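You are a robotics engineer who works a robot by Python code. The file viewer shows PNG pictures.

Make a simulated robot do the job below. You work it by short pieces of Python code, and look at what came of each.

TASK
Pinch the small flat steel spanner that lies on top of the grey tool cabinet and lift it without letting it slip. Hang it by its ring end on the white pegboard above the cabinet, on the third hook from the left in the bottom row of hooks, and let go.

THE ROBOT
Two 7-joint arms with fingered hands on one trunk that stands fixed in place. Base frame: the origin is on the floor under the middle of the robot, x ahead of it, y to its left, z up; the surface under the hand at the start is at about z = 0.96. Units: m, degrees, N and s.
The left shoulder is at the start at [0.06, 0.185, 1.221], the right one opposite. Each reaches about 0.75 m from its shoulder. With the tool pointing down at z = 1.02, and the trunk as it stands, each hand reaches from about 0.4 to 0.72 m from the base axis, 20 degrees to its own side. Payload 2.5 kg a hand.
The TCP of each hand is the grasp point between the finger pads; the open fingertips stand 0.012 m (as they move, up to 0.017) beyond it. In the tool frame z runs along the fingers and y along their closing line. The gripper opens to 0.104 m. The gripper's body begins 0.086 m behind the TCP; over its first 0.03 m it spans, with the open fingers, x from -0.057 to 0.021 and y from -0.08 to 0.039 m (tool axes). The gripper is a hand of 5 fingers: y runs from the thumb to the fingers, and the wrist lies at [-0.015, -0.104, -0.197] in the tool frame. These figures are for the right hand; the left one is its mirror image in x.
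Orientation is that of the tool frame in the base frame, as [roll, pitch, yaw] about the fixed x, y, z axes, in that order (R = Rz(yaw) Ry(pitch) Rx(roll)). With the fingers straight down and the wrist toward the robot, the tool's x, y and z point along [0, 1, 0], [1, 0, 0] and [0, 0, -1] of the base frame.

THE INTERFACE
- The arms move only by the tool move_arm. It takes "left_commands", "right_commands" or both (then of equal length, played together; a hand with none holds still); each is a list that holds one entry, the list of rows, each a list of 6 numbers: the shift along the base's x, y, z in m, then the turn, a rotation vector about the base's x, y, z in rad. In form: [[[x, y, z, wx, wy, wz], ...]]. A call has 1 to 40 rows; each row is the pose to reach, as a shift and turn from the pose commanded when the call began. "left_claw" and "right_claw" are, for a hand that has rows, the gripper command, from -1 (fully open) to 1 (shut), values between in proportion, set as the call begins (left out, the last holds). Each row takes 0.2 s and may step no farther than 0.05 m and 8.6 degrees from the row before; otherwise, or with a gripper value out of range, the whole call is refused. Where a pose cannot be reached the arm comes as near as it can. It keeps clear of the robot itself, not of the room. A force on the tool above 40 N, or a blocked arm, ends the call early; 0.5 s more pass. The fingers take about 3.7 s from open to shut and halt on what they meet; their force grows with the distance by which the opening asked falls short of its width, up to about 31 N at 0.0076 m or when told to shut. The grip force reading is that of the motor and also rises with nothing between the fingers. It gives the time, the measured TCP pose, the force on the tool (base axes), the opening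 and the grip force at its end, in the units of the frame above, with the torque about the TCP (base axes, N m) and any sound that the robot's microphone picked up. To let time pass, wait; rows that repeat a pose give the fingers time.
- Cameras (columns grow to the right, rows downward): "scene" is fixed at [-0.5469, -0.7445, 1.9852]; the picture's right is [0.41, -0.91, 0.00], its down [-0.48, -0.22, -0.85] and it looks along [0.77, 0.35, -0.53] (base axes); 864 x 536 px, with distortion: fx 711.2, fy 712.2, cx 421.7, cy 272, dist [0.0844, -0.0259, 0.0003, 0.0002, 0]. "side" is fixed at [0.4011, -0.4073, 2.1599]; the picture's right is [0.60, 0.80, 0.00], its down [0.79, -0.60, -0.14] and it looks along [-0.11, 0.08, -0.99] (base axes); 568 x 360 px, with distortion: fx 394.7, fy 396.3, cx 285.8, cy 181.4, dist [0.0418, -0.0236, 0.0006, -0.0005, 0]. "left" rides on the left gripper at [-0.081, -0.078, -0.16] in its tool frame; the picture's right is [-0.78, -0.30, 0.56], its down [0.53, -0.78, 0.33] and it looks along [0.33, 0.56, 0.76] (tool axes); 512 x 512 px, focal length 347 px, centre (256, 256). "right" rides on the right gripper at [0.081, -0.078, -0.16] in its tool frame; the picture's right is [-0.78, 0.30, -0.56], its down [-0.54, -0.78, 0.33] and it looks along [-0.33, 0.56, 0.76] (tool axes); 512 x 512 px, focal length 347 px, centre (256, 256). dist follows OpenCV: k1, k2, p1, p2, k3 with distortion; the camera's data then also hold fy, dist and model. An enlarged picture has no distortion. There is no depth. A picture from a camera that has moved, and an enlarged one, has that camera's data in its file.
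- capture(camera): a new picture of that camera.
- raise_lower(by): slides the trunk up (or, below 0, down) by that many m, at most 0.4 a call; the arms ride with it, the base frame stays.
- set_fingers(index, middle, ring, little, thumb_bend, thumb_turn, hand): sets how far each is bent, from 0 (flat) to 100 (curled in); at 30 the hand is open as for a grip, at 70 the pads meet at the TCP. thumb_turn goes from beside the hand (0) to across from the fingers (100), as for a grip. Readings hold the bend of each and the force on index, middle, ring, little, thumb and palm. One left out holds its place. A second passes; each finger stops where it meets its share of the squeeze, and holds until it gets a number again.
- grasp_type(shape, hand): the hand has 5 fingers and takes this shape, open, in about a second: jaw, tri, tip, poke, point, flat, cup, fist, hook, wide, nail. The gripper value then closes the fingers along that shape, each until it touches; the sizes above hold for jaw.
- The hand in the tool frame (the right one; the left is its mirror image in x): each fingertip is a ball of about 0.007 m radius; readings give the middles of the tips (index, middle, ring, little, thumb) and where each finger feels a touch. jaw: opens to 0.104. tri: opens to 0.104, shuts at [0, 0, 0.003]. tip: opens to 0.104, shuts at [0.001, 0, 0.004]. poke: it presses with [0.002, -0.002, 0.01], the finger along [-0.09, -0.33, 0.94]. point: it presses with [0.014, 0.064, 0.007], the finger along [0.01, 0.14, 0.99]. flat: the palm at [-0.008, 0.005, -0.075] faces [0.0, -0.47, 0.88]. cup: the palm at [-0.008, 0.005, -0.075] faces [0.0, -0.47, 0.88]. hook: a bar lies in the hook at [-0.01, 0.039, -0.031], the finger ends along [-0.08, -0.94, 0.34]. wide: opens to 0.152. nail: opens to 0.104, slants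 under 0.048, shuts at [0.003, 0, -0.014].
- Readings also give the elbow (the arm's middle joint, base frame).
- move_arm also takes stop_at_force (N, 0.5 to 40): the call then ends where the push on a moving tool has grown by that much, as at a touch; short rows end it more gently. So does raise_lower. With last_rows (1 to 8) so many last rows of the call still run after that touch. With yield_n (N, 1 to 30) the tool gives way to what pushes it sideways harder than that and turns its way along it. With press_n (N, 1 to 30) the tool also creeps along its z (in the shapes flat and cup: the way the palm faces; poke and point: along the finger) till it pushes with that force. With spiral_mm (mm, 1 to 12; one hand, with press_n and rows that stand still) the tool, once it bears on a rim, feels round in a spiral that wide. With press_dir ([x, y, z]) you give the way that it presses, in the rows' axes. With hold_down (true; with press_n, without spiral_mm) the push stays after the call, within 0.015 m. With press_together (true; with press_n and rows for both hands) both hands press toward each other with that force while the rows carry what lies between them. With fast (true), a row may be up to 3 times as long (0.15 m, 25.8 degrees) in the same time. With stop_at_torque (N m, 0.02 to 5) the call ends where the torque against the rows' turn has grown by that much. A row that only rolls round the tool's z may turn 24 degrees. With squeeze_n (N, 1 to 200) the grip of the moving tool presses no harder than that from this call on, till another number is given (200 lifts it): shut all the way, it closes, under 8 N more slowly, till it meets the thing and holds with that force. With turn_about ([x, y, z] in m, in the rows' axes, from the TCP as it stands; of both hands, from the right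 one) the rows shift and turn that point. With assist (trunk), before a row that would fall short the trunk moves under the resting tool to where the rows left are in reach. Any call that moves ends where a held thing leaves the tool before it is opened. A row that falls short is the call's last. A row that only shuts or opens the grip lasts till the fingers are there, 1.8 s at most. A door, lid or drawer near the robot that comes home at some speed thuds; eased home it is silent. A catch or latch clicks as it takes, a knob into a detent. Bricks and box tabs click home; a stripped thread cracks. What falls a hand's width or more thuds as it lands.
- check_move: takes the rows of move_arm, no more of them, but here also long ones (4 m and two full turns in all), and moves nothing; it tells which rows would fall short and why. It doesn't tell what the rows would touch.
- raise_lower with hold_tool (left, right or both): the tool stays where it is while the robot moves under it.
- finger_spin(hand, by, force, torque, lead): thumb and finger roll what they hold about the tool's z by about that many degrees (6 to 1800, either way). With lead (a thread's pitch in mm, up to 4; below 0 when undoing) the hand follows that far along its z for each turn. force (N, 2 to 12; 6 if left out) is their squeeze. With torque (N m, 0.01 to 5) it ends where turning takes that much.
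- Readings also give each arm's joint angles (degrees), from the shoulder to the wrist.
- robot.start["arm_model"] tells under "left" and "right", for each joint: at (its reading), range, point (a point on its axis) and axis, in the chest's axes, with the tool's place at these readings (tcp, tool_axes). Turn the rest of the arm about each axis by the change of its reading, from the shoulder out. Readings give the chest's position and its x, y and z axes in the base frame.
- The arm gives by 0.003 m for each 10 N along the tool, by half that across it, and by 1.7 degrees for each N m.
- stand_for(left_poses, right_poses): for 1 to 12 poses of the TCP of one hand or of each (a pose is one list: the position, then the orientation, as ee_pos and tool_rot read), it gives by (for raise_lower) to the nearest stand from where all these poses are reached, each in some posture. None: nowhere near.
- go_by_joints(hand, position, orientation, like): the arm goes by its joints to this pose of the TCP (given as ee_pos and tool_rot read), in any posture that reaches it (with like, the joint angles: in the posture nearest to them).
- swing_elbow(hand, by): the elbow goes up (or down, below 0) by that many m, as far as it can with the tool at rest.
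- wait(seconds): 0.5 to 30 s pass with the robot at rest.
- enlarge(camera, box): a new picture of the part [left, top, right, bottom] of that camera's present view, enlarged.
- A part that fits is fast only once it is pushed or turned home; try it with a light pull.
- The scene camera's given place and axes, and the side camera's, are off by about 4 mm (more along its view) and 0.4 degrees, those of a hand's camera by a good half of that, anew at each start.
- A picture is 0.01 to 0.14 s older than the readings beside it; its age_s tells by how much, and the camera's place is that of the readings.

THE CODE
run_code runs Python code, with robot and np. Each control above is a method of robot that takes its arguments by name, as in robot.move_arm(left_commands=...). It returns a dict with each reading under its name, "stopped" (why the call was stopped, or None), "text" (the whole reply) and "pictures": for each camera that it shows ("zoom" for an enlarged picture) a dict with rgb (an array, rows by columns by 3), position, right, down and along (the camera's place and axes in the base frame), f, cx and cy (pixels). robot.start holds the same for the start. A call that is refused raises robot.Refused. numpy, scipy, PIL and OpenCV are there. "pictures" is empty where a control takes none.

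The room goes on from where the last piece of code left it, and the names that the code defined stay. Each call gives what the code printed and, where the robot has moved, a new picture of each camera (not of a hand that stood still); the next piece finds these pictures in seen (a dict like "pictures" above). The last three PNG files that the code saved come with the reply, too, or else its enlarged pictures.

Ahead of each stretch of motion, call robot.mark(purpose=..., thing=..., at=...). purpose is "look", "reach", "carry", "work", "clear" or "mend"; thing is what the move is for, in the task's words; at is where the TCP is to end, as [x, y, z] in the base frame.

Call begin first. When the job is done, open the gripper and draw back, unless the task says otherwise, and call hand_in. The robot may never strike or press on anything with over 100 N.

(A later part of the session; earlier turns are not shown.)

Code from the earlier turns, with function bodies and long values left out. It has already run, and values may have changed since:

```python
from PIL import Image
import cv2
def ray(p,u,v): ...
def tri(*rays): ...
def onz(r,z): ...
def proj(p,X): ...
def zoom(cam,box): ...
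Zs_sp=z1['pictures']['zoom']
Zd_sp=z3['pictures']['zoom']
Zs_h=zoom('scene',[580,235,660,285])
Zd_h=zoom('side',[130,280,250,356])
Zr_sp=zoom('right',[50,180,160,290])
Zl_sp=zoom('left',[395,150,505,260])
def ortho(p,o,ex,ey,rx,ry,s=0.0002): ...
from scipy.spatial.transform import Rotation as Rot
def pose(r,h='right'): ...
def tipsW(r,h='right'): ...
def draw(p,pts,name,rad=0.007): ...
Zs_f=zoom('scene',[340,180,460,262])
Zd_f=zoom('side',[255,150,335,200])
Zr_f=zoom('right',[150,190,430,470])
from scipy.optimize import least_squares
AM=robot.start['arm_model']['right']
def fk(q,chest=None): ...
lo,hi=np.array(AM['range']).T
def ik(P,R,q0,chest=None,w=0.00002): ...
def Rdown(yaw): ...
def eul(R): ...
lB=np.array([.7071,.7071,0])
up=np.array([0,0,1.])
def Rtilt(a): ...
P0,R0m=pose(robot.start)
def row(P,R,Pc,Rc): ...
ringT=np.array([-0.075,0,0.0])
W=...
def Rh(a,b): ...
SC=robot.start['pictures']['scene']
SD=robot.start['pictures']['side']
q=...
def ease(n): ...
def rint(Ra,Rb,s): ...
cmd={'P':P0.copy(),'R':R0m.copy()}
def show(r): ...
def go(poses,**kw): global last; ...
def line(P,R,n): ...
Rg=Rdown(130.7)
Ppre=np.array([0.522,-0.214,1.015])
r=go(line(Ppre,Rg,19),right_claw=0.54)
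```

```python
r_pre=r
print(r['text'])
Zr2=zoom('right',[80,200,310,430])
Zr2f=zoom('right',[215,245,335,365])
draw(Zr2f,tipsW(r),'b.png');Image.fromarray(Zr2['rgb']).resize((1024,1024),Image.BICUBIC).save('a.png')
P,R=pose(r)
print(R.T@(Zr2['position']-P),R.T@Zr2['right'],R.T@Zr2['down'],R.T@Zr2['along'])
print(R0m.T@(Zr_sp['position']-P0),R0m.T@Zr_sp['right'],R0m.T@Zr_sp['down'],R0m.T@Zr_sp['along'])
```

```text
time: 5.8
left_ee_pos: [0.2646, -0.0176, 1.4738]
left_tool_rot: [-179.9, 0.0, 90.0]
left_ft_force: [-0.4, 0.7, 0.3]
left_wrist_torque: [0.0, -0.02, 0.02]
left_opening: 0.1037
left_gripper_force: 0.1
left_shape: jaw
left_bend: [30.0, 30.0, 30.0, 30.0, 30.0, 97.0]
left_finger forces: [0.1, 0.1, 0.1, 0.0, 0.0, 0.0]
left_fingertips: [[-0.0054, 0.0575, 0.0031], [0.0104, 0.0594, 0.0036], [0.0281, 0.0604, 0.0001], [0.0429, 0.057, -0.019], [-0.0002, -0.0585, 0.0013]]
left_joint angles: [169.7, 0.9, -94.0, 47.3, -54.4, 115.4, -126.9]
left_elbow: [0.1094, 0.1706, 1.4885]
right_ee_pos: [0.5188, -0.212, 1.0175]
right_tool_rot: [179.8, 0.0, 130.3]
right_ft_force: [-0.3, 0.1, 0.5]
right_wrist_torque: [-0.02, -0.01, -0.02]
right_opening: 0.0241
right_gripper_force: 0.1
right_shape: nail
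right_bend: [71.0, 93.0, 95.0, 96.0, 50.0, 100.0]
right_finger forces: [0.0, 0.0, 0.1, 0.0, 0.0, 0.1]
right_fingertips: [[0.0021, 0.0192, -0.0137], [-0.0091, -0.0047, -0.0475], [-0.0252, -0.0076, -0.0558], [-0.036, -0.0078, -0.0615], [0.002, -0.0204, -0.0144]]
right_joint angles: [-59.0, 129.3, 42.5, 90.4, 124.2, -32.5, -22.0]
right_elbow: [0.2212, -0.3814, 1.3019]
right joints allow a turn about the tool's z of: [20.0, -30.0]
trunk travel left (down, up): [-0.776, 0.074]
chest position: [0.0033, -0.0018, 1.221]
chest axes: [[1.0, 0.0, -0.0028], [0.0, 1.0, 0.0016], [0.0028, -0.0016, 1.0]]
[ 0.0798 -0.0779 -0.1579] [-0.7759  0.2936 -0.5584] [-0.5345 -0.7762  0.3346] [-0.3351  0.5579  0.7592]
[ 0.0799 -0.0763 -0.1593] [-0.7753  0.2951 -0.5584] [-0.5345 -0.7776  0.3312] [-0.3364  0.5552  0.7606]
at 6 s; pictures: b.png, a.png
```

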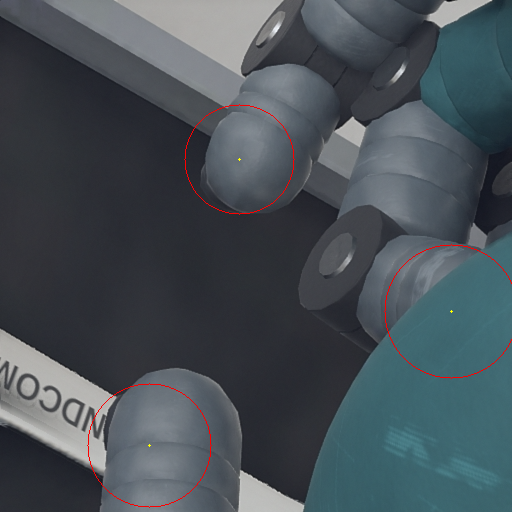

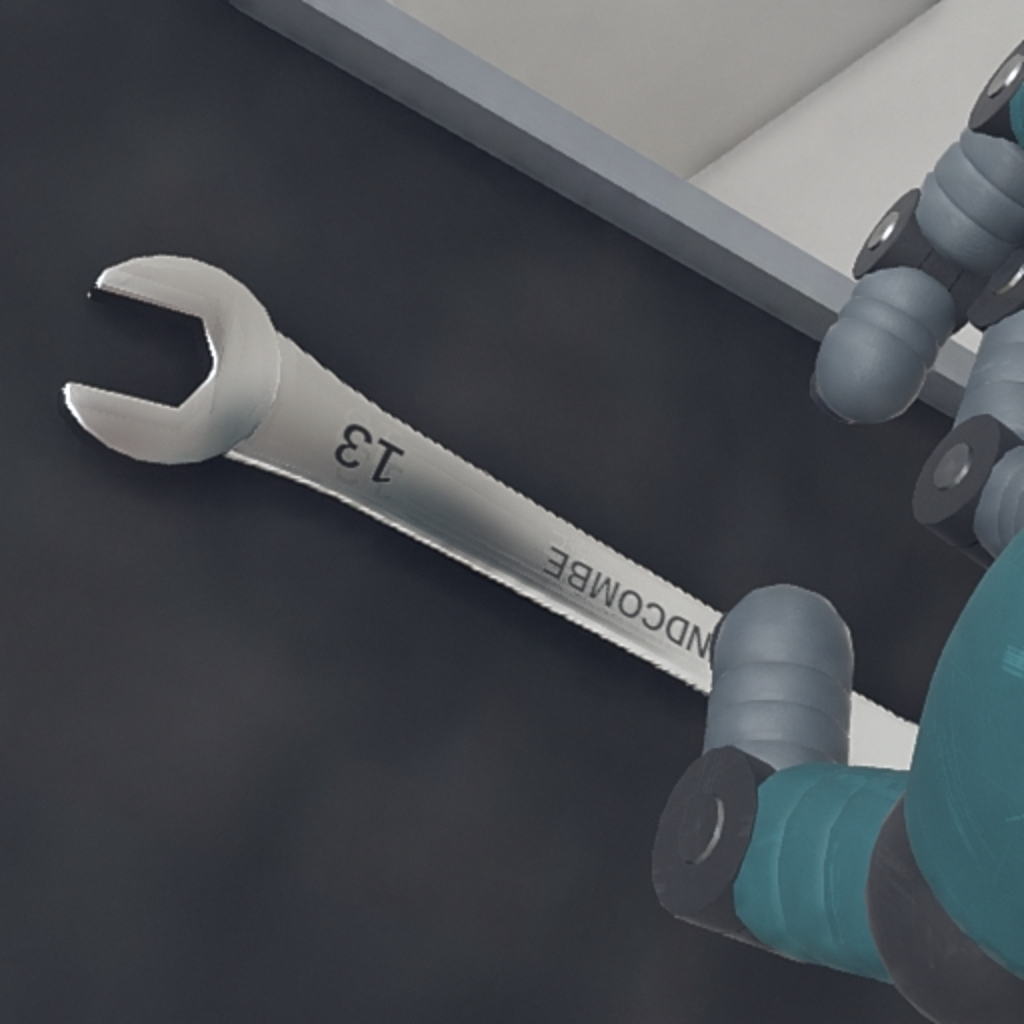

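```python
def camR(p): return np.array([p['right'],p['down'],p['along']]).T
def corr(p,e):
    Rc=camR(p);q=dict(p);Rn=Rc@Rot.from_rotvec(e[3:]).as_matrix()
    q['position']=p['position']+Rc@e[:3];q['right'],q['down'],q['along']=Rn.T;return q
cams=['scene','side','right','left']
obs=[ # cam, picture, point, pixel, sigma (m)
('scene',Zs_sp,'ring',(682,233.5),.0005),('side',Zd_sp,'ring',(253.5,289),.0005),('right',Zr_sp,'ring',(454.5,236),.001),('left',Zl_sp,'ring',(312.5,80),.001),
('scene',Zs_sp,'notch',(224,329),.0007),('side',Zd_sp,'notch',(293.5,78),.0007),('right',Zr_sp,'notch',(101,260),.001),('left',Zl_sp,'notch',(191.5,402),.001),('right',Zr2,'notch',(107.5,183.5),.0004),
('scene',Zs_sp,'t1',(160,334),.0007),('side',Zd_sp,'t1',(303,51),.0007),('right',Zr_sp,'t1',(45,255),.001),('left',Zl_sp,'t1',(170,444),.001),('right',Zr2,'t1',(49,142),.0004),
('scene',Zs_sp,'t2',(183,362),.0007),('side',Zd_sp,'t2',(281,52),.0007),('right',Zr_sp,'t2',(62,290),.001),('left',Zl_sp,'t2',(211,443),.001),('right',Zr2,'t2',(33.5,192),.0004),
('scene',Zs_sp,'E',(402,293.5),.0007),('right',Zr_sp,'E',(247,251.5),.001),('left',Zl_sp,'E',(240,278),.001),('right',Zr2,'E',(274,560/2),.0004),
('scene',Zs_h,'tip',(173,295),.0003),('side',Zd_h,'tip',(269,68),.0003),
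('scene',Zs_h,'bend',(208,394),.0005),('side',Zd_h,'bend',(275.5,87),.001),
('scene',Zs_h,'root',(628,327),.0005),('side',Zd_h,'root',(250,267),.001),
]
T0=tipsW(robot.start);T1=tipsW(r_pre)
known=[('scene',Zs_f,T0[0],(430,238),.002),('scene',Zs_f,T0[1],(497,256),.002),('scene',Zs_f,T0[2],(561,255),.002),('scene',Zs_f,T0[3],(619,196),.002),('scene',Zs_f,T0[4],(220,470),.002),
('side',Zd_f,T0[3],(215,257),.003),
('right',Zr_f,T0[0],(217,90),.0015),('right',Zr_f,T0[1],(249,116),.0015),('right',Zr_f,T0[2],(293,135),.0015),('right',Zr_f,T0[4],(111,452),.0015),
('right',Zr2f,T1[0],(257,160),.0015),('right',Zr2f,T1[4],(176,432),.0015)]
def BA():
    names=sorted({o[2] for o in obs})
    X0=[tri(*[ray(o[1],*o[3]) for o in obs if o[2]==n])[0] for n in names]
    sig=np.array([[.003,.003,.005,.005,.005,.005]]*2+[[.002,.002,.003,.003,.003,.003]]*2)
    def f(x):
        E=x[:24].reshape(4,6);X=x[24:].reshape(-1,3);res=[(E/sig).ravel()]
        for c,p,n,uv,s in obs+known:
            Xn=X[names.index(n)] if isinstance(n,str) else n
            q=corr(p,E[cams.index(c)]);d=(Xn-q['position'])@q['along']
            res.append((proj(q,Xn)-uv)*d/p['f']/s)
        return np.concatenate(res)
    s=least_squares(f,np.r_[np.zeros(24),np.ravel(X0)])
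    sd=np.sqrt(np.diag(np.linalg.inv(s.jac.T@s.jac)))[24:].reshape(-1,3)
    E=dict(zip(cams,s.x[:24].reshape(4,6)));X=dict(zip(names,s.x[24:].reshape(-1,3)))
    print('rms',np.sqrt((s.fun**2).mean()),'max',abs(s.fun).max())
    for c in cams: print(c,E[c])
    for n,d in zip(names,sd): print(n,X[n],d)
    return E,X
E,X=BA()
ax=X['notch']-X['ring'];ax[2]=0;ax/=np.linalg.norm(ax);print(np.degrees(np.arctan2(ax[1],ax[0])))
G=X['ring']+0.078*ax;P,R=pose(r_pre);print(G,R.T@(G-P))
print('tcp from camera',Zr2['position']-R@np.array([.081,-.078,-.16]),Zr_sp['position']-R0m@np.array([.081,-.078,-.16]))
```

```text
rms 0.40828607210367873 max 1.0375912581704692
scene [-0.0005  0.0023  0.0013 -0.0031  0.0032 -0.004 ]
side [ 0.0002 -0.001   0.0015 -0.0024 -0.0009  0.0024]
right [-0.0021 -0.0005 -0.0007 -0.0023 -0.0007 -0.0011]
left [-0.0014 -0.0016  0.0022  0.0021 -0.0028 -0.001 ]
E [ 0.5166 -0.2043  0.9653] [0.0017 0.0006 0.0028]
bend [ 0.3829 -0.6134  1.4218] [0.0019 0.0013 0.0018]
notch [ 0.4819 -0.1616  0.9631] [0.0014 0.0008 0.0028]
ring [ 0.5744 -0.2711  0.9683] [0.0016 0.0008 0.0026]
root [ 0.4314 -0.662   1.4181] [0.0021 0.0015 0.002 ]
t1 [ 0.4714 -0.1456  0.9634] [0.0013 0.0008 0.0028]
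t2 [ 0.463  -0.1578  0.9636] [0.0013 0.0008 0.0028]
tip [ 0.3765 -0.6073  1.4396] [0.0017 0.0012 0.0016]
130.17248194357074
[ 0.5241 -0.2115  0.9683] [-0.0031  0.0042  0.0492]
tcp from camera [ 0.5197 -0.2129  1.0154] [ 0.2769 -0.3155  1.4721]
at 6 s; pictures: none, as the robot has not moved
```

```python
Pm=np.array([0.5192,-0.2124,1.0163])
cmd['P']=Pm.copy();cmd['R']=Rdown(130.5)
Rg=Rdown(130.5)
Pg=np.array([G[0],G[1],0.963])-Rg@np.array([0.0025,-0.0003,0]);print(Pg)
n=6;s=ease(n);sxy=np.minimum(1,s*1.5)
poses=[(cmd['P']+(Pg-cmd['P'])*np.array([a,a,b]),Rg) for a,b in zip(sxy,s)]
robot.mark(purpose='reach',thing='small flat steel spanner',at=[float(Pg[0]),float(Pg[1]),0.954])
r=go(poses);r_low=r
Zr3=zoom('right',[40,150,320,430])
Image.fromarray(Zr3['rgb']).resize((1024,1024),Image.BICUBIC).save('a.png')
```

```text
[ 0.526  -0.2132  0.963 ]
{'stopped': None, 'time': 7.4, 'ee_pos': [0.5264, -0.2122, 0.9622], 'tool_rot': [179.7, 0.2, 130.4], 'ft_force': [-0.4, 0.0, -0.2], 'wrist_torque': [-0.02, -0.01, -0.01], 'opening': 0.0241, 'gripper_force': 0.0, 'shape': 'nail', 'bend': [71.0, 93.0, 95.0, 96.0, 50.0, 100.0], 'finger forces': [0.0, 0.1, 0.0, 0.1, 0.0, 0.1], 'fingertips': [[0.0021, 0.0192, -0.0137], [-0.0091, -0.0047, -0.0475], [-0.0252, -0.0076, -0.0558], [-0.036, -0.0078, -0.0615], [0.002, -0.0204, -0.0144]], 'joint angles': [-65.6, 133.7, 37.8, 86.3, 133.2, -23.8, -31.3], 'elbow': [0.2445, -0.3723, 1.2882], 'chest position': [0.0034, -0.0018, 1.2213]}
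at 7 s; pictures: scene, right, side, a.png
```

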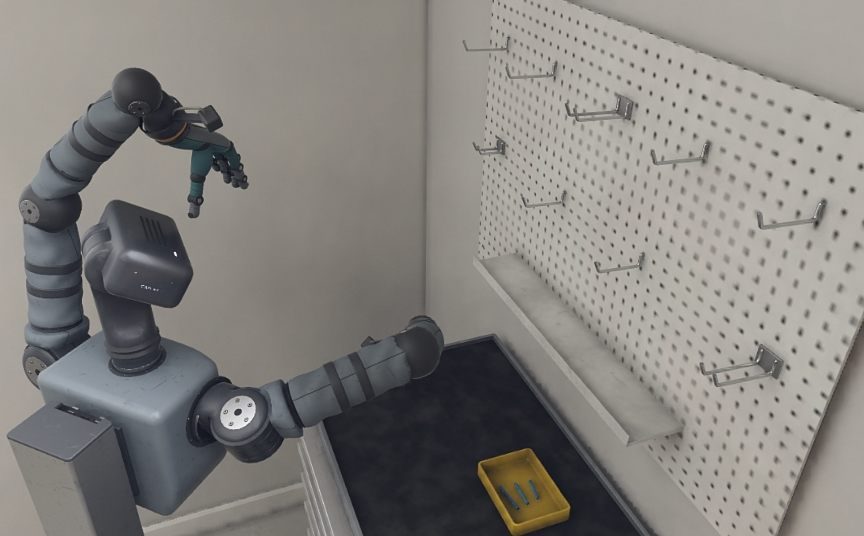

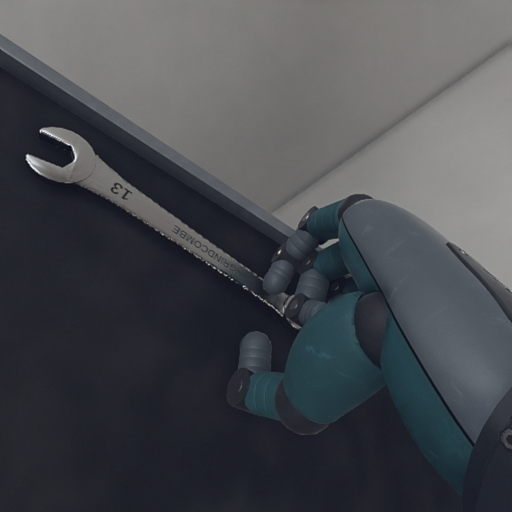

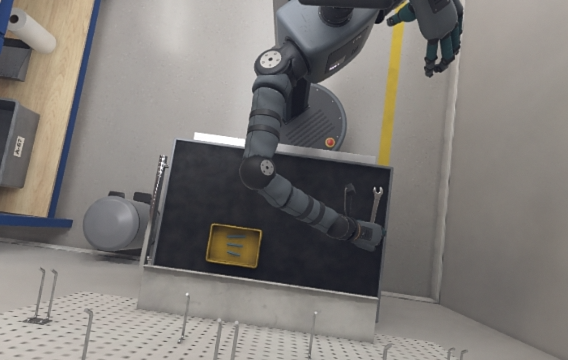

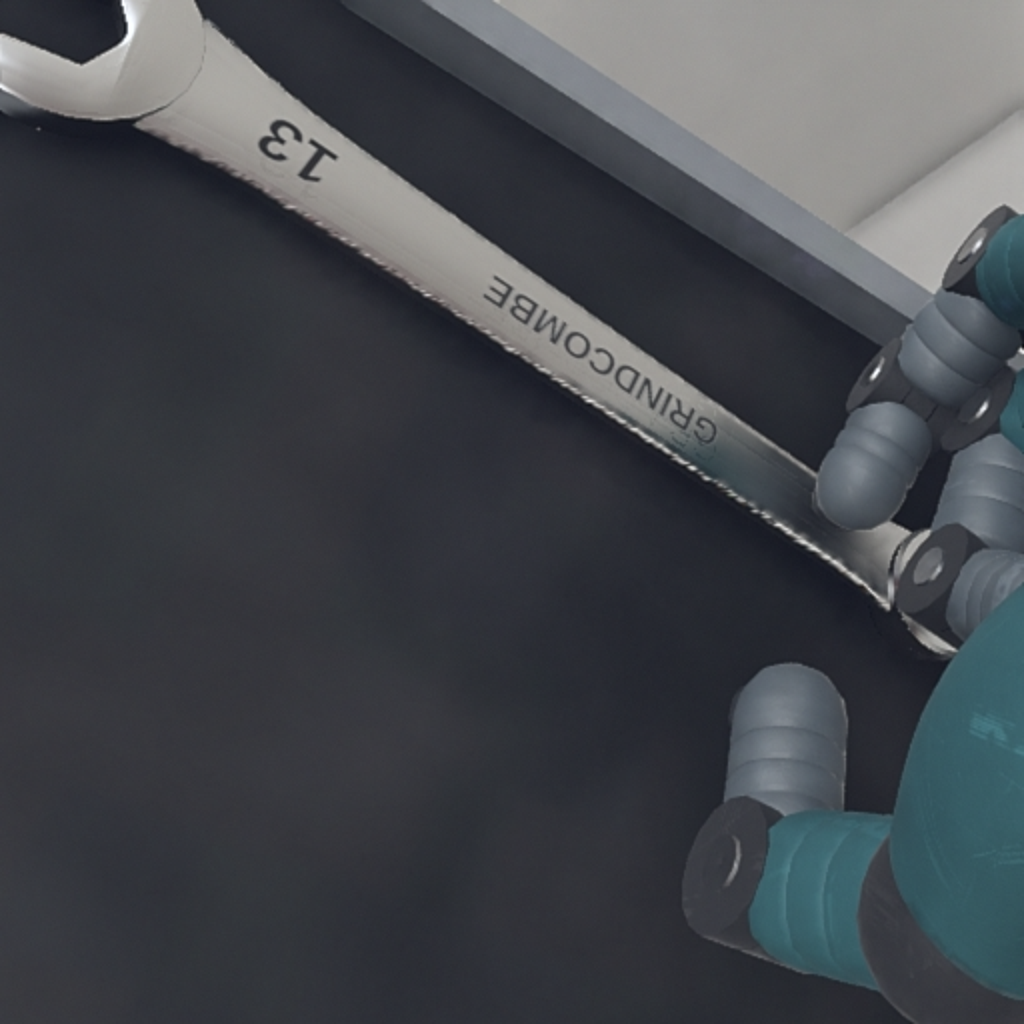

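```python
print(r_low['text'])
Zr4=zoom('right',[10,90,320,400])
Zd4=zoom('side',[325,165,425,255])
Image.fromarray(Zr4['rgb']).resize((1024,1024),Image.BICUBIC).save('a.png')
Image.fromarray(Zd4['rgb']).resize((Zd4['rgb'].shape[1]*2,Zd4['rgb'].shape[0]*2),Image.BICUBIC).save('b.png')
Zr4b=zoom('right',[15,105,143,233])
Image.fromarray(Zr4b['rgb']).save('c.png')
```

```text
time: 7.4
left_ee_pos: [0.2646, -0.0176, 1.4738]
left_tool_rot: [-179.9, 0.0, 90.0]
left_ft_force: [0.2, -0.1, -0.5]
left_wrist_torque: [-0.01, -0.02, -0.01]
left_opening: 0.1037
left_gripper_force: 0.0
left_shape: jaw
left_bend: [30.0, 30.0, 30.0, 30.0, 30.0, 97.0]
left_finger forces: [0.1, 0.0, 0.1, 0.1, 0.0, 0.1]
left_fingertips: [[-0.0054, 0.0575, 0.0031], [0.0104, 0.0594, 0.0036], [0.0281, 0.0604, 0.0001], [0.0429, 0.057, -0.019], [-0.0002, -0.0585, 0.0013]]
left_joint angles: [169.7, 0.9, -94.0, 47.5, -54.4, 115.3, -126.8]
left_elbow: [0.1107, 0.1701, 1.4875]
right_ee_pos: [0.5264, -0.2122, 0.9622]
right_tool_rot: [179.7, 0.2, 130.4]
right_ft_force: [-0.4, 0.0, -0.2]
right_wrist_torque: [-0.02, -0.01, -0.01]
right_opening: 0.0241
right_gripper_force: 0.0
right_shape: nail
right_bend: [71.0, 93.0, 95.0, 96.0, 50.0, 100.0]
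right_finger forces: [0.0, 0.1, 0.0, 0.1, 0.0, 0.1]
right_fingertips: [[0.0021, 0.0192, -0.0137], [-0.0091, -0.0047, -0.0475], [-0.0252, -0.0076, -0.0558], [-0.036, -0.0078, -0.0615], [0.002, -0.0204, -0.0144]]
right_joint angles: [-65.6, 133.7, 37.8, 86.3, 133.2, -23.8, -31.3]
right_elbow: [0.2445, -0.3723, 1.2882]
right joints allow a turn about the tool's z of: [10.0, 0.0]
trunk travel left (down, up): [-0.776, 0.074]
chest position: [0.0034, -0.0018, 1.2213]
chest axes: [[1.0, 0.0, -0.003], [0.0, 1.0, 0.0015], [0.003, -0.0015, 1.0]]
at 7 s; pictures: a.png, b.png, c.png
```

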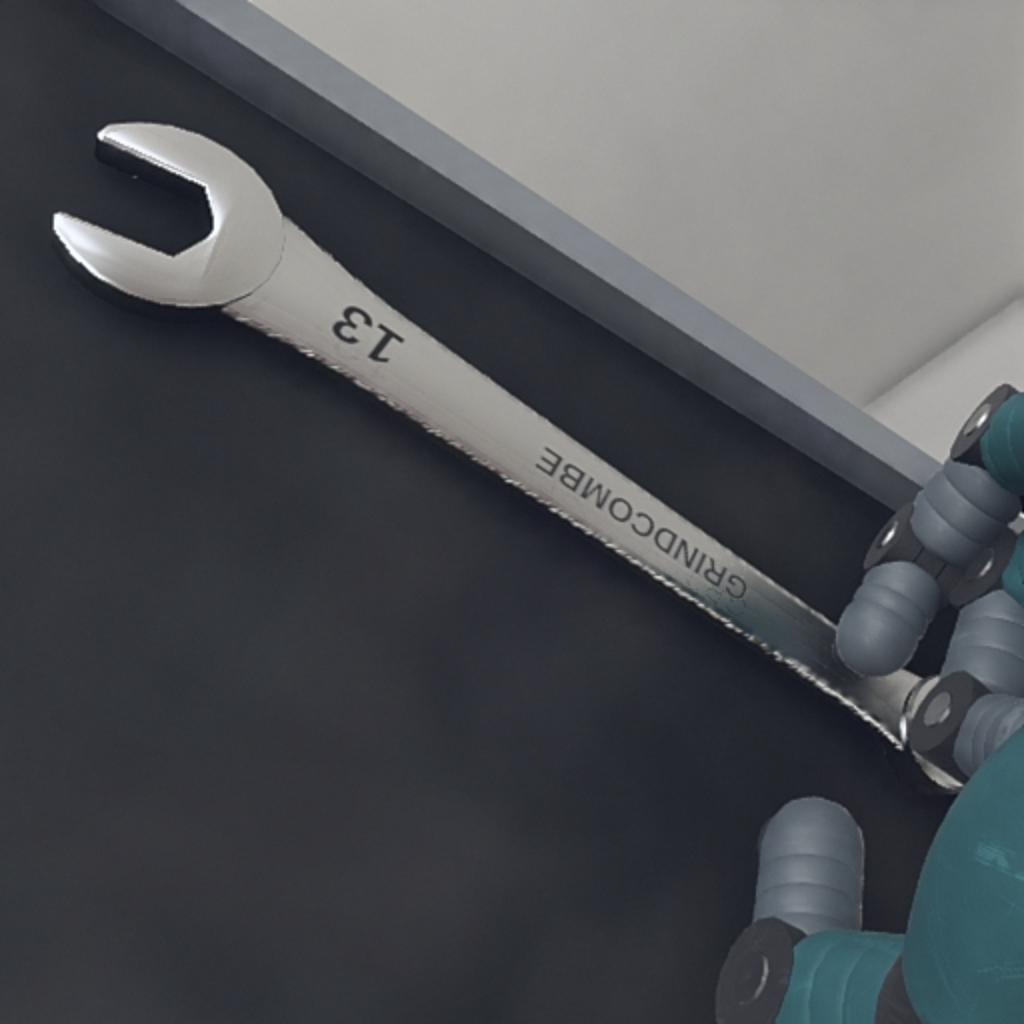

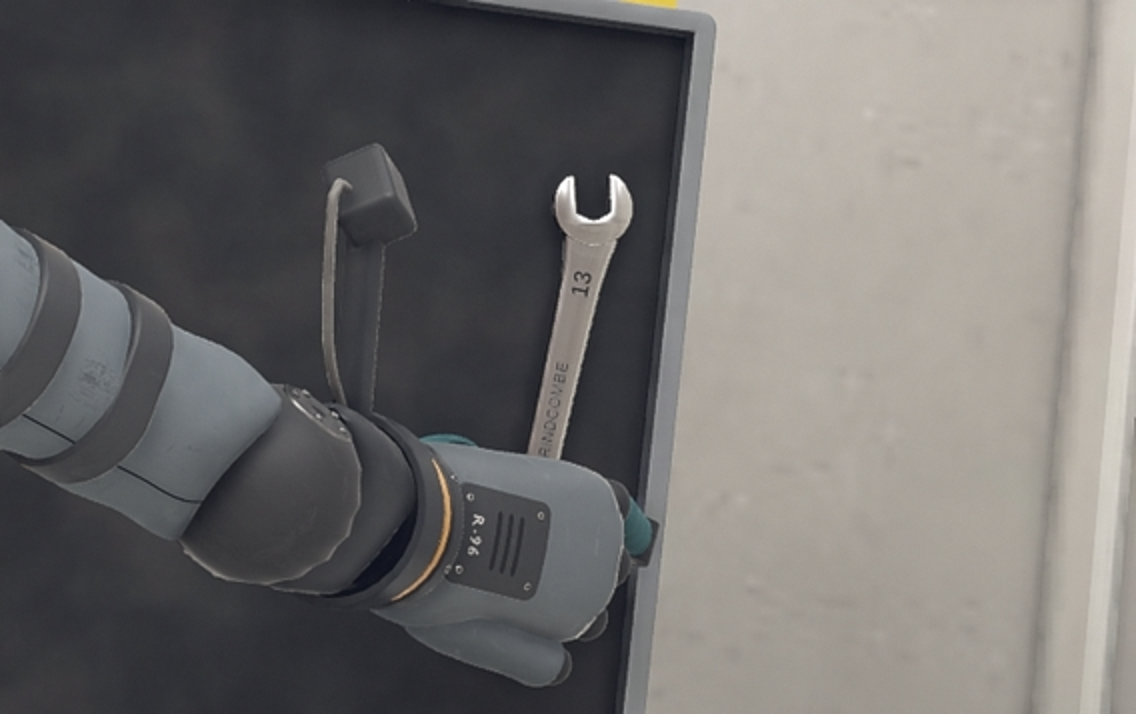

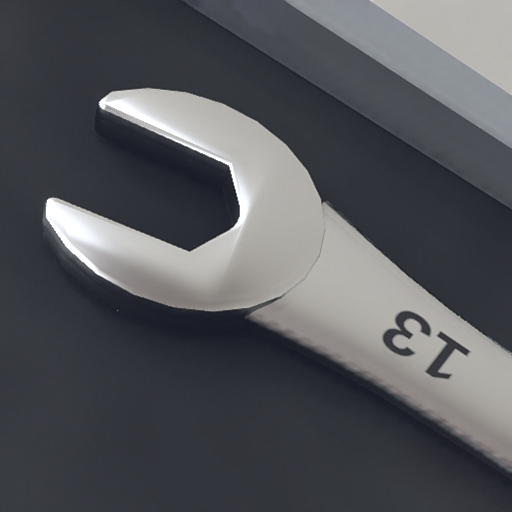

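```python
obs+=[('right',Zr4b,'notch2',(240,212),.0004),('side',Zd4,'notch2',(593/2,220/2),.0007),
('right',Zr4b,'t1b',(103,100),.0004),('side',Zd4,'t1b',(611/2,175/2),.0007),
('right',Zr4b,'t2b',(49,200),.0004),('side',Zd4,'t2b',(573/2,176/2),.0007),
('right',Zr4,'E2',(541/2,457/2),.0004),('side',Zd4,'E2',(562.5/2,362/2),.0007)]
E,X=BA()
def cr(c,p,u,v): return ray(corr(p,E[c]),u,v)
zt=0.966
Ept=onz(cr('right',Zr4,541/2,457/2),zt);Gpt=onz(cr('right',Zr4,744/2,593/2),zt);N2=onz(cr('right',Zr4b,240,212),zt-0.0005)
print(Ept,Gpt,N2,np.linalg.norm(Ept-Gpt),np.linalg.norm(N2-Ept))
ax=(N2-Gpt);ax[2]=0;ax/=np.linalg.norm(ax);print(np.degrees(np.arctan2(ax[1],ax[0])))
ay=np.cross(up,ax);O=Ept-0.0873*ax
ims=[]
for c,p in (('right',Zr4),('side',Zd4)):
    im,xs,ys=ortho(corr(p,E[c]),O,ax,ay,(-0.02,0.175),(-0.05,0.03));im=im.copy()
    cv2.line(im,(0,150),(975,150),(255,0,0),1);cv2.line(im,(490,0),(490,400),(255,0,0),1);ims.append(im)
Image.fromarray(np.vstack(ims)).save('o.png')
G2=O+0.078*ax;P,R=pose(r_low);print(G2,R.T@(G2-P),R.T@(O-P))
print('tcp from camera',Zr4['position']-R@np.array([.081,-.078,-.16]))
```

```text
rms 0.3924162741673241 max 1.06253947669467
scene [-0.0005  0.0025  0.0014 -0.0029  0.0032 -0.0038]
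side [ 0.0003 -0.0011  0.0016 -0.0024 -0.0011  0.0023]
right [-0.0021 -0.0005 -0.0007 -0.0024 -0.0006 -0.0011]
left [-0.0014 -0.0016  0.0022  0.0022 -0.0027 -0.001 ]
E [ 0.5164 -0.2043  0.9656] [0.0016 0.0006 0.0025]
E2 [ 0.502  -0.1514  0.964 ] [0.0015 0.0009 0.0024]
bend [ 0.3828 -0.6134  1.4218] [0.0019 0.0013 0.0018]
notch [ 0.4817 -0.1617  0.9635] [0.0013 0.0007 0.0024]
notch2 [ 0.4666 -0.1082  0.9662] [0.0013 0.0013 0.0027]
ring [ 0.5742 -0.2712  0.9687] [0.0015 0.0007 0.0023]
root [ 0.4313 -0.6619  1.4181] [0.0021 0.0015 0.002 ]
t1 [ 0.4712 -0.1458  0.9639] [0.0013 0.0008 0.0025]
t1b [ 0.4575 -0.0914  0.9638] [0.0012 0.0014 0.0026]
t2 [ 0.4628 -0.1579  0.9641] [0.0012 0.0008 0.0024]
t2b [ 0.449  -0.1025  0.9614] [0.0012 0.0015 0.0029]
tip [ 0.3764 -0.6073  1.4397] [0.0017 0.0012 0.0016]
[ 0.5009 -0.1522  0.966 ] [ 0.5268 -0.1833  0.966 ] [ 0.4668 -0.1078  0.9655] 0.04051486186229533 0.05593530606520601
128.4582987790738
[ 0.5067 -0.1595  0.966 ] [ 0.0529  0.0192 -0.0039] [-0.025   0.0165 -0.0036]
tcp from camera [ 0.5269 -0.2136  0.9636]
at 7 s; pictures: o.png
```

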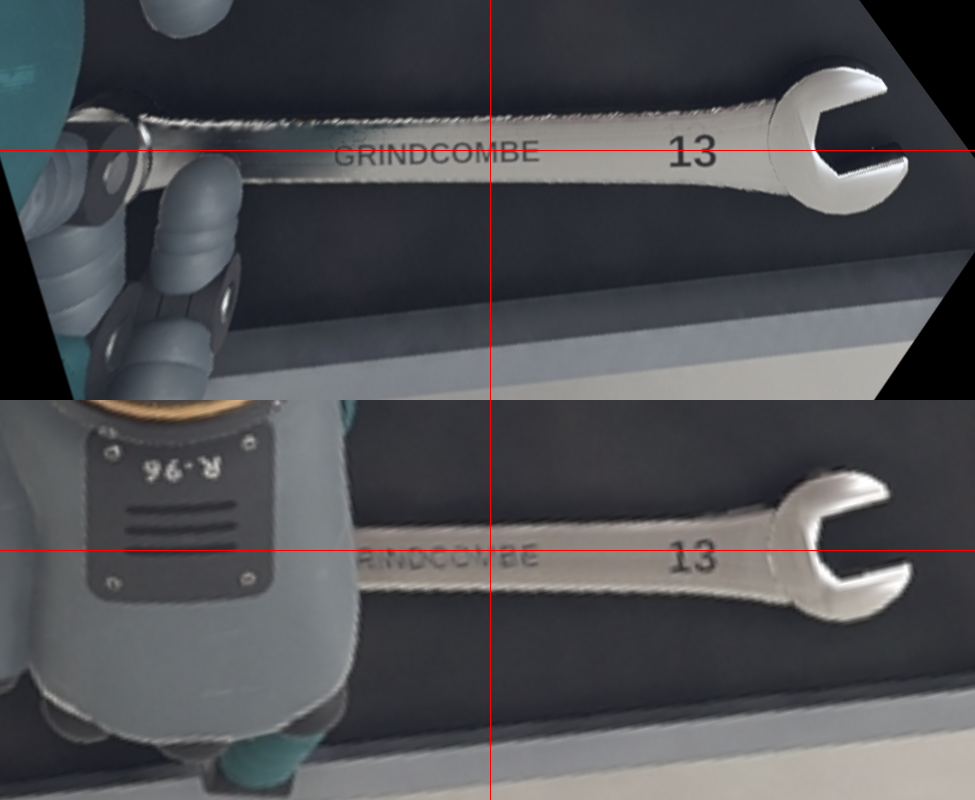

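```python
P,R=pose(r_low)
def toolray(c,p,u,v,P,R):
    o,d=cr(c,p,u,v);return R.T@(o-P),R.T@d
for nm,uv,xs_ in [('DIP',(888,540),(0.010,0.013)),('PIP',(978,418),(0.013,0.017)),('thumbIP',(757,975),(0.010,0.013))]:
    o,d=toolray('right',Zr4,uv[0]/2,uv[1]/2,P,R)
    print(nm,[o+d*(x-o[0])/d[0] for x in xs_])
Rg=Rdown(129.2)
Pg=np.array([G2[0],G2[1],0.963])-Rg@np.array([0.0025,-0.0008,0]);print(Pg)
seq=[(cmd['P']+[0,0,0.006],Rg),(Pg+[0,0,0.006],Rg),(Pg,Rg),(Pg-[0,0,0.012],Rg)]
print(robot.check_move(right_commands=[[row(p,r_,cmd['P'],cmd['R']) for p,r_ in seq]])['text'])
q=np.array(r_low['right_joint angles'])
for p,r_ in seq:
    q,e=ik(p,r_,q);print(q.round(1),e)
```

```text
DIP [array([ 0.01  ,  0.0295, -0.025 ]), array([ 0.013 ,  0.025 , -0.0307])]
PIP [array([ 0.013 ,  0.0428, -0.0462]), array([ 0.017 ,  0.0357, -0.0528])]
thumbIP [array([ 0.01  , -0.0431, -0.0289]), array([ 0.013 , -0.0446, -0.0344])]
[ 0.5089 -0.1609  0.963 ]
every row is in reach
right fingertips at the last pose, as now bent (base frame): [[0.524, -0.148, 0.965], [0.513, -0.171, 0.998], [0.521, -0.185, 1.007], [0.527, -0.194, 1.012], [0.494, -0.173, 0.966]]
[-64.9 134.3  37.3  85.6 133.5 -24.4 -29.9] 4.740642606748632e-07
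[-58.5 144.2  27.7  94.6 134.  -13.4 -18.8] 1.1746889895118155e-05
[-59.4 144.4  27.7  94.4 133.8 -12.6 -19. ] 1.6656188624285874e-07
[-61.5 144.6  27.7  93.7 133.6 -11.2 -19.3] 3.2152757608761565e-07
at 7 s; pictures: scene, side
```

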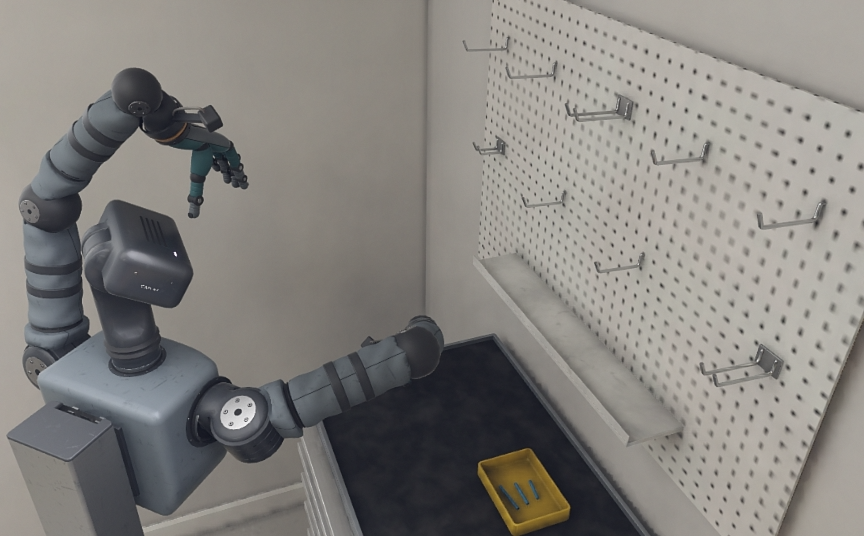

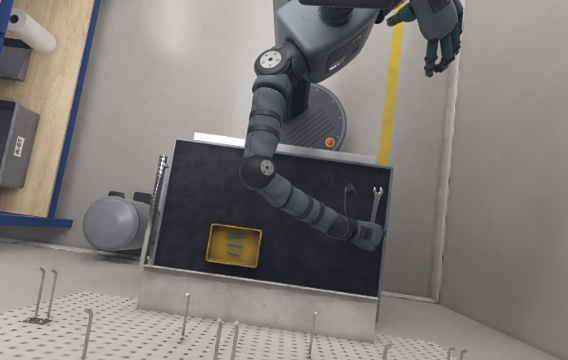

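```python
n=7;s=ease(n)
poses=[(cmd['P']+(Pg-cmd['P'])*a+up*0.007*np.sin(np.pi*(i+1)/n),rint(cmd['R'],Rg,a)) for i,a in enumerate(s)]
robot.mark(purpose='reach',thing='small flat steel spanner',at=[float(Pg[0]),float(Pg[1]),0.954])
r=go(poses);r_low2=r
Zr5=zoom('right',[40,150,320,430])
Image.fromarray(Zr5['rgb']).resize((1024,1024),Image.BICUBIC).save('a.png')
P,R=pose(r)
im,xs,ys=ortho(corr(Zr5,E['right']),O,ax,ay,(-0.02,0.175),(-0.05,0.03));im=im.copy()
cv2.line(im,(0,150),(975,150),(255,0,0),1);cv2.line(im,(490,0),(490,400),(255,0,0),1);Image.fromarray(im).save('o.png')
print(R.T@(G2-P),'tcp from camera',Zr5['position']-R@np.array([.081,-.078,-.16]))
```

```text
{'stopped': None, 'time': 9.2, 'ee_pos': [0.511, -0.1615, 0.9629], 'tool_rot': [179.7, -0.1, 129.3], 'ft_force': [-0.6, -0.5, 0.2], 'wrist_torque': [0.0, -0.03, -0.01], 'opening': 0.0241, 'gripper_force': 0.1, 'shape': 'nail', 'bend': [71.0, 93.0, 95.0, 96.0, 50.0, 100.0], 'finger forces': [0.0, 0.0, 0.0, 0.0, 0.0, 0.0], 'fingertips': [[0.0021, 0.0192, -0.0137], [-0.0091, -0.0047, -0.0475], [-0.0252, -0.0076, -0.0558], [-0.036, -0.0078, -0.0615], [0.002, -0.0204, -0.0144]], 'joint angles': [-59.3, 143.5, 28.1, 95.4, 129.9, -12.3, -15.7], 'elbow': [0.2601, -0.3358, 1.3197], 'chest position': [0.0035, -0.0014, 1.2212]}
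[ 0.0043 -0.0021 -0.0031] tcp from camera [ 0.5109 -0.1628  0.9628]
at 9 s; pictures: scene, right, side, a.png, o.png
```

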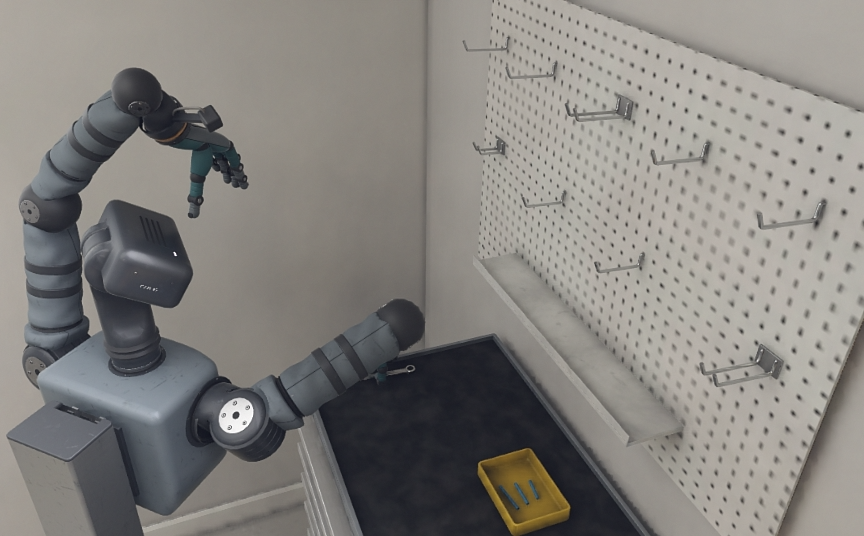

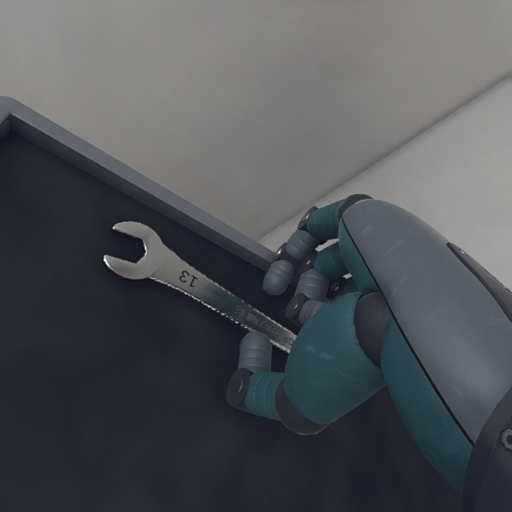

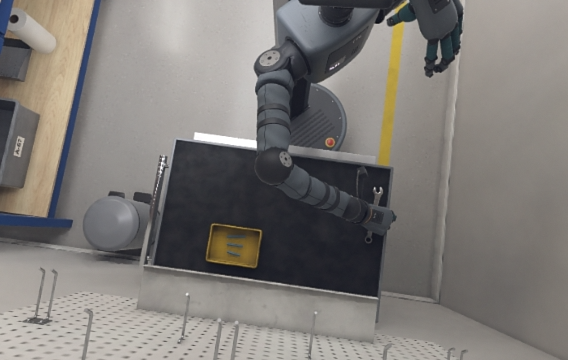

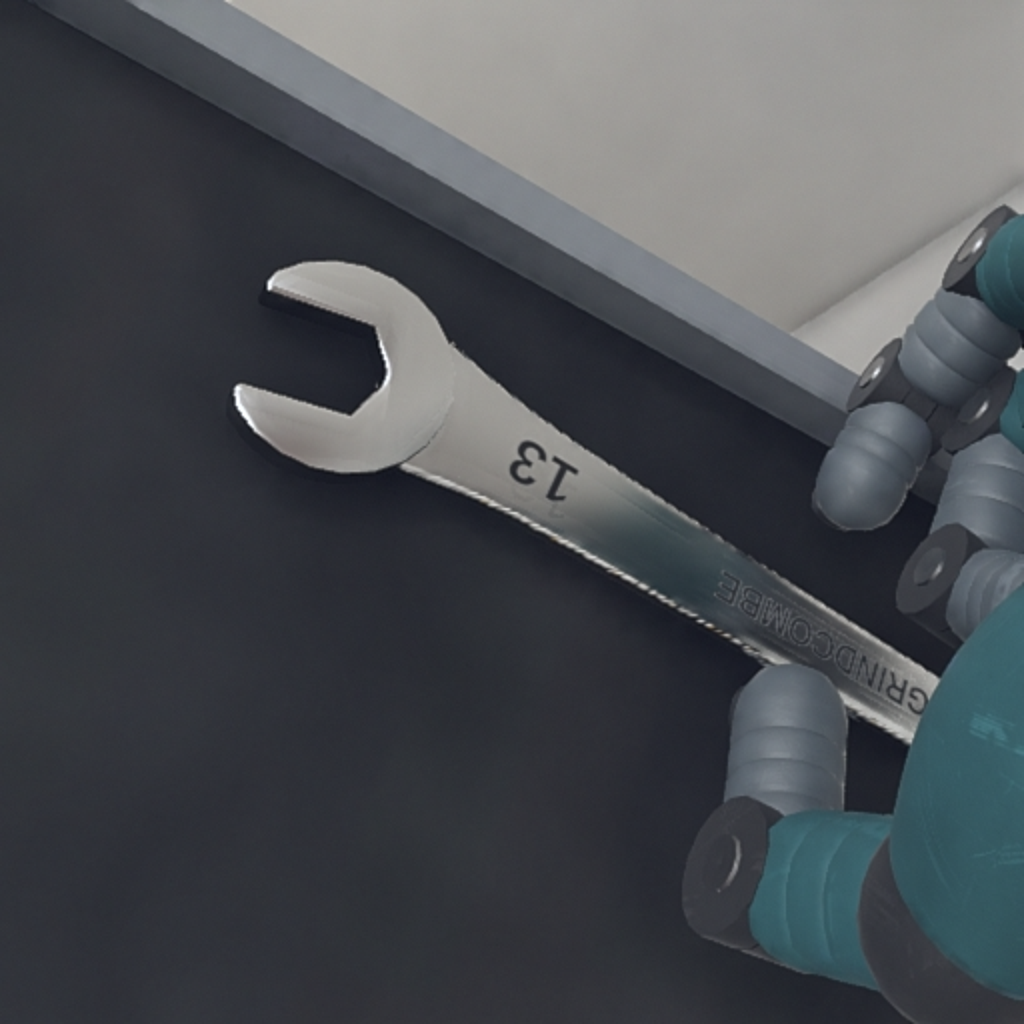

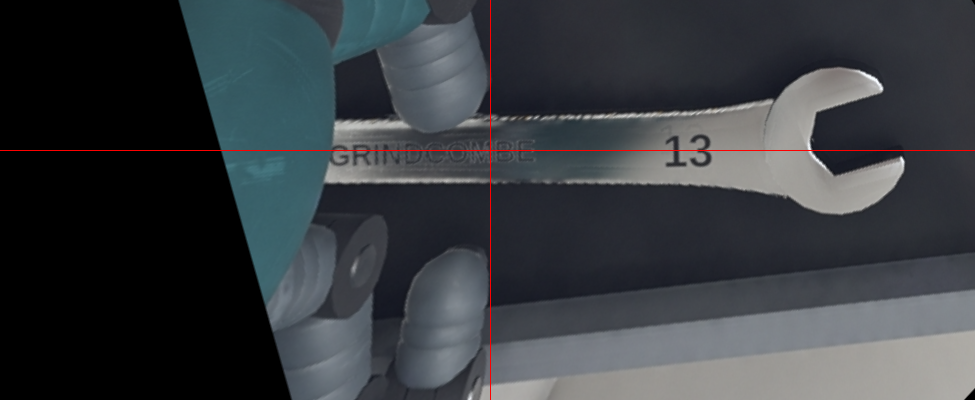

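```python
robot.mark(purpose='reach',thing='small flat steel spanner',at=[0.510,-0.1615,0.954])
d=np.array([-0.001,0.0003,0])
poses=[(cmd['P']+d*min(1,(i+1)/2),cmd['R']) for i in range(6)]
r=go(poses,press_n=3);print(r['text'])
Zr6=zoom('right',[140,220,330,410])
Image.fromarray(Zr6['rgb']).resize((1024,1024),Image.BICUBIC).save('a.png')
```

```text
{'stopped': None, 'time': 10.6, 'ee_pos': [0.5099, -0.1618, 0.9592], 'tool_rot': [179.8, 0.2, 129.4], 'ft_force': [-0.7, -0.4, 3.8], 'mean force': [0.26, 0.04, 1.85], 'wrist_torque': [0.09, -0.12, 0.02], 'opening': 0.0242, 'gripper_force': 0.0, 'shape': 'nail', 'bend': [71.0, 93.0, 95.0, 96.0, 50.0, 100.0], 'finger forces': [4.3, 0.0, 0.0, 0.0, 0.0, 0.0], 'fingertips': [[0.0021, 0.0192, -0.0137], [-0.0091, -0.0047, -0.0475], [-0.0252, -0.0076, -0.0558], [-0.036, -0.0078, -0.0615], [0.002, -0.0204, -0.0144]], 'touch': [[0.0011, 0.0366, -0.0131], None, None, None, None], 'joint angles': [-59.8, 144.1, 27.8, 95.2, 129.6, -11.7, -15.4], 'elbow': [0.262, -0.337, 1.3172], 'chest position': [0.0019, -0.0003, 1.222]}
time: 10.6
left_ee_pos: [0.2641, -0.0186, 1.474]
left_tool_rot: [-179.9, 0.0, 90.0]
left_ft_force: [-0.3, 0.3, -0.3]
left_mean force: [-0.24, 0.03, -0.09]
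left_wrist_torque: [-0.03, -0.01, 0.0]
left_opening: 0.1037
left_gripper_force: 0.1
left_shape: jaw
left_bend: [30.0, 30.0, 30.0, 30.0, 30.0, 97.0]
left_finger forces: [0.0, 0.0, 0.0, 0.0, 0.1, 0.0]
left_fingertips: [[-0.0054, 0.0575, 0.0031], [0.0104, 0.0594, 0.0036], [0.0281, 0.0604, 0.0001], [0.0429, 0.057, -0.019], [-0.0002, -0.0585, 0.0013]]
left_joint angles: [169.6, 0.9, -94.0, 47.4, -54.4, 115.3, -126.8]
left_elbow: [0.1106, 0.1677, 1.4861]
right_ee_pos: [0.5099, -0.1618, 0.9592]
right_tool_rot: [179.8, 0.2, 129.4]
right_ft_force: [-0.7, -0.4, 3.8]
right_mean force: [0.26, 0.04, 1.85]
right_wrist_torque: [0.09, -0.12, 0.02]
right_opening: 0.0242
right_gripper_force: 0.0
right_shape: nail
right_bend: [71.0, 93.0, 95.0, 96.0, 50.0, 100.0]
right_finger forces: [4.3, 0.0, 0.0, 0.0, 0.0, 0.0]
right_fingertips: [[0.0021, 0.0192, -0.0137], [-0.0091, -0.0047, -0.0475], [-0.0252, -0.0076, -0.0558], [-0.036, -0.0078, -0.0615], [0.002, -0.0204, -0.0144]]
right_touch: [[0.0011, 0.0366, -0.0131], -, -, -, -]
right_joint angles: [-59.8, 144.1, 27.8, 95.2, 129.6, -11.7, -15.4]
right_elbow: [0.262, -0.337, 1.3172]
right joints allow a turn about the tool's z of: [0.0, -10.0]
trunk travel left (down, up): [-0.776, 0.074]
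chest position: [0.0019, -0.0003, 1.222]
chest axes: [[1.0, 0.0, -0.0024], [0.0, 1.0, 0.0011], [0.0024, -0.0011, 1.0]]
at 11 s; pictures: scene, right, side, a.png
```

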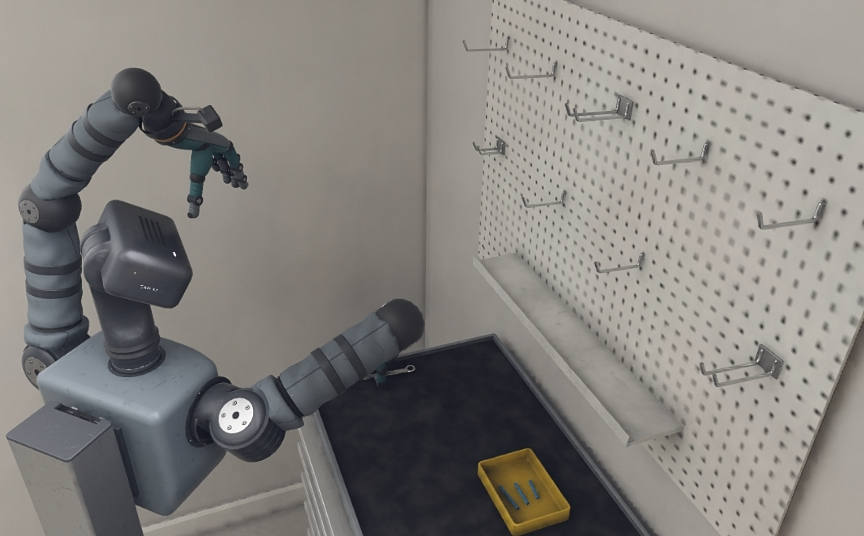

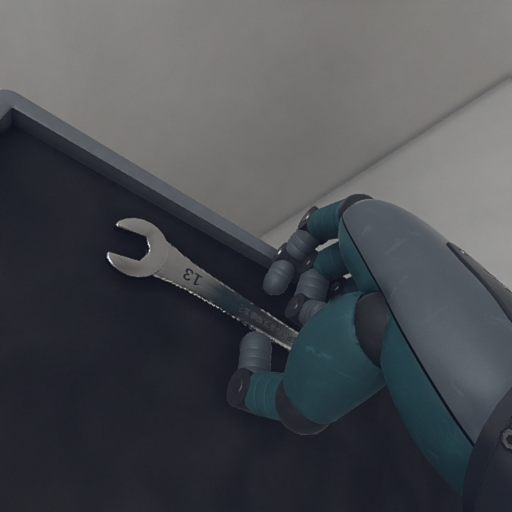

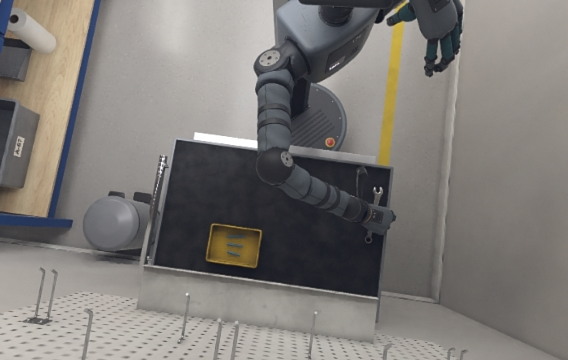

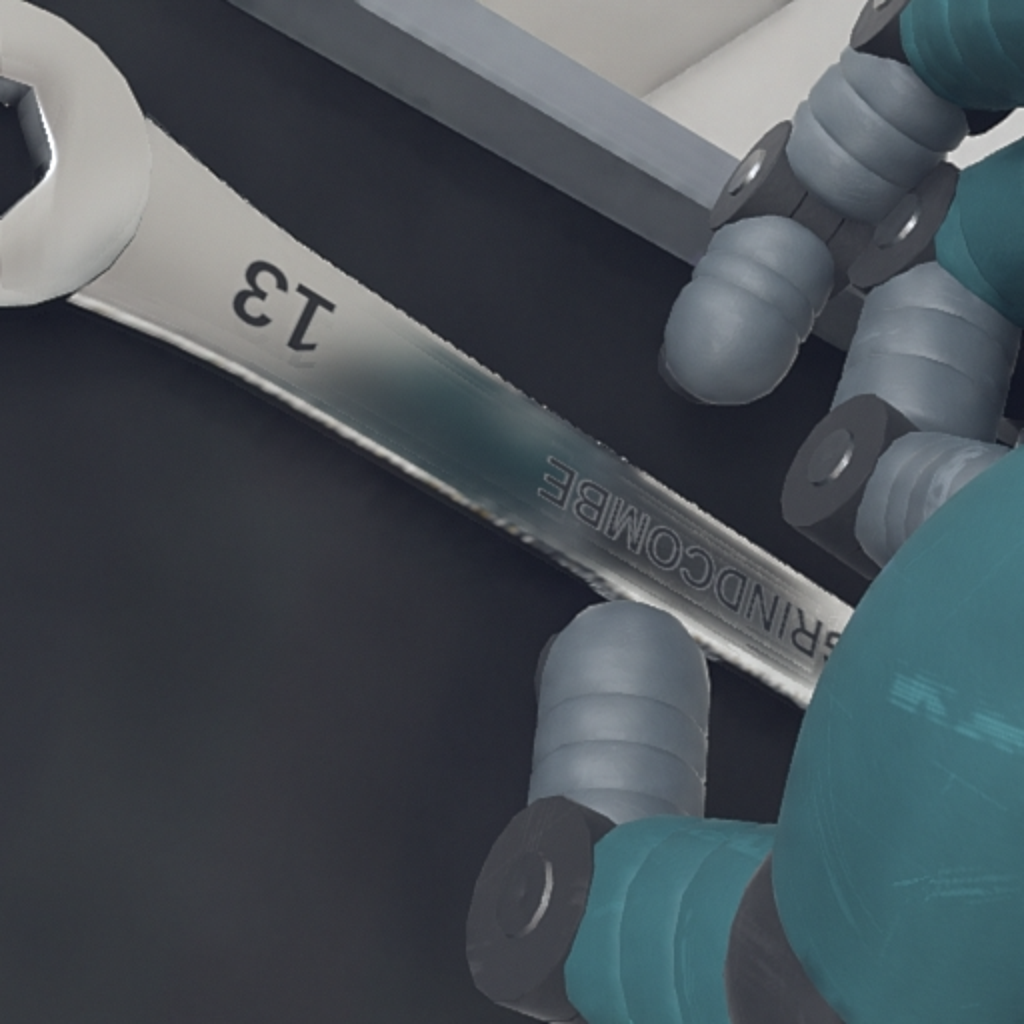

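```python
r_rim=r;P,R=pose(r)
print('tcp from camera',Zr6['position']-R@np.array([.081,-.078,-.16]))
def tz(p,u,v,z,s=2):
    o,d=toolray('right',p,u/s,v/s,P,R);return o+d*(z-o[2])/d[2]
print('top inner',tz(Zr6,355,0,-.0131),tz(Zr6,712,222,-.0131))
print('top outer',tz(Zr6,440,0,-.0131),tz(Zr6,745,158,-.0131))
print('bottom',tz(Zr6,228,0,-.001),tz(Zr6,693,265,-.001))
print('shank far',tz(Zr6,680,492,-.006),'near',tz(Zr6,590,585,-.005))
Zd6=zoom('side',[360,200,410,250]);Zs6=zoom('scene',[355,350,425,394])
Zr6b=zoom('right',[250,205,335,300])
C=P+R@np.array([0.0011,0.0366,-0.0131])
draw(corr(Zr6b,E['right']),[C],'a.png',0.001);Image.fromarray(Zs6['rgb']).save('b.png');draw(corr(Zd6,E['side']),[C],'c.png',0.001)
```

```text
tcp from camera [ 0.5112 -0.1614  0.9592]
top inner [ 0.052   0.0297 -0.0131] [ 0.0074  0.0324 -0.0131]
top outer [ 0.0444  0.0357 -0.0131] [ 0.0061  0.0421 -0.0131]
bottom [ 0.0608  0.0296 -0.001 ] [ 0.0017  0.035  -0.001 ]
shank far [-0.0029  0.0069 -0.006 ] near [ 0.003  -0.0067 -0.005 ]
at 11 s; pictures: a.png, b.png, c.png
```

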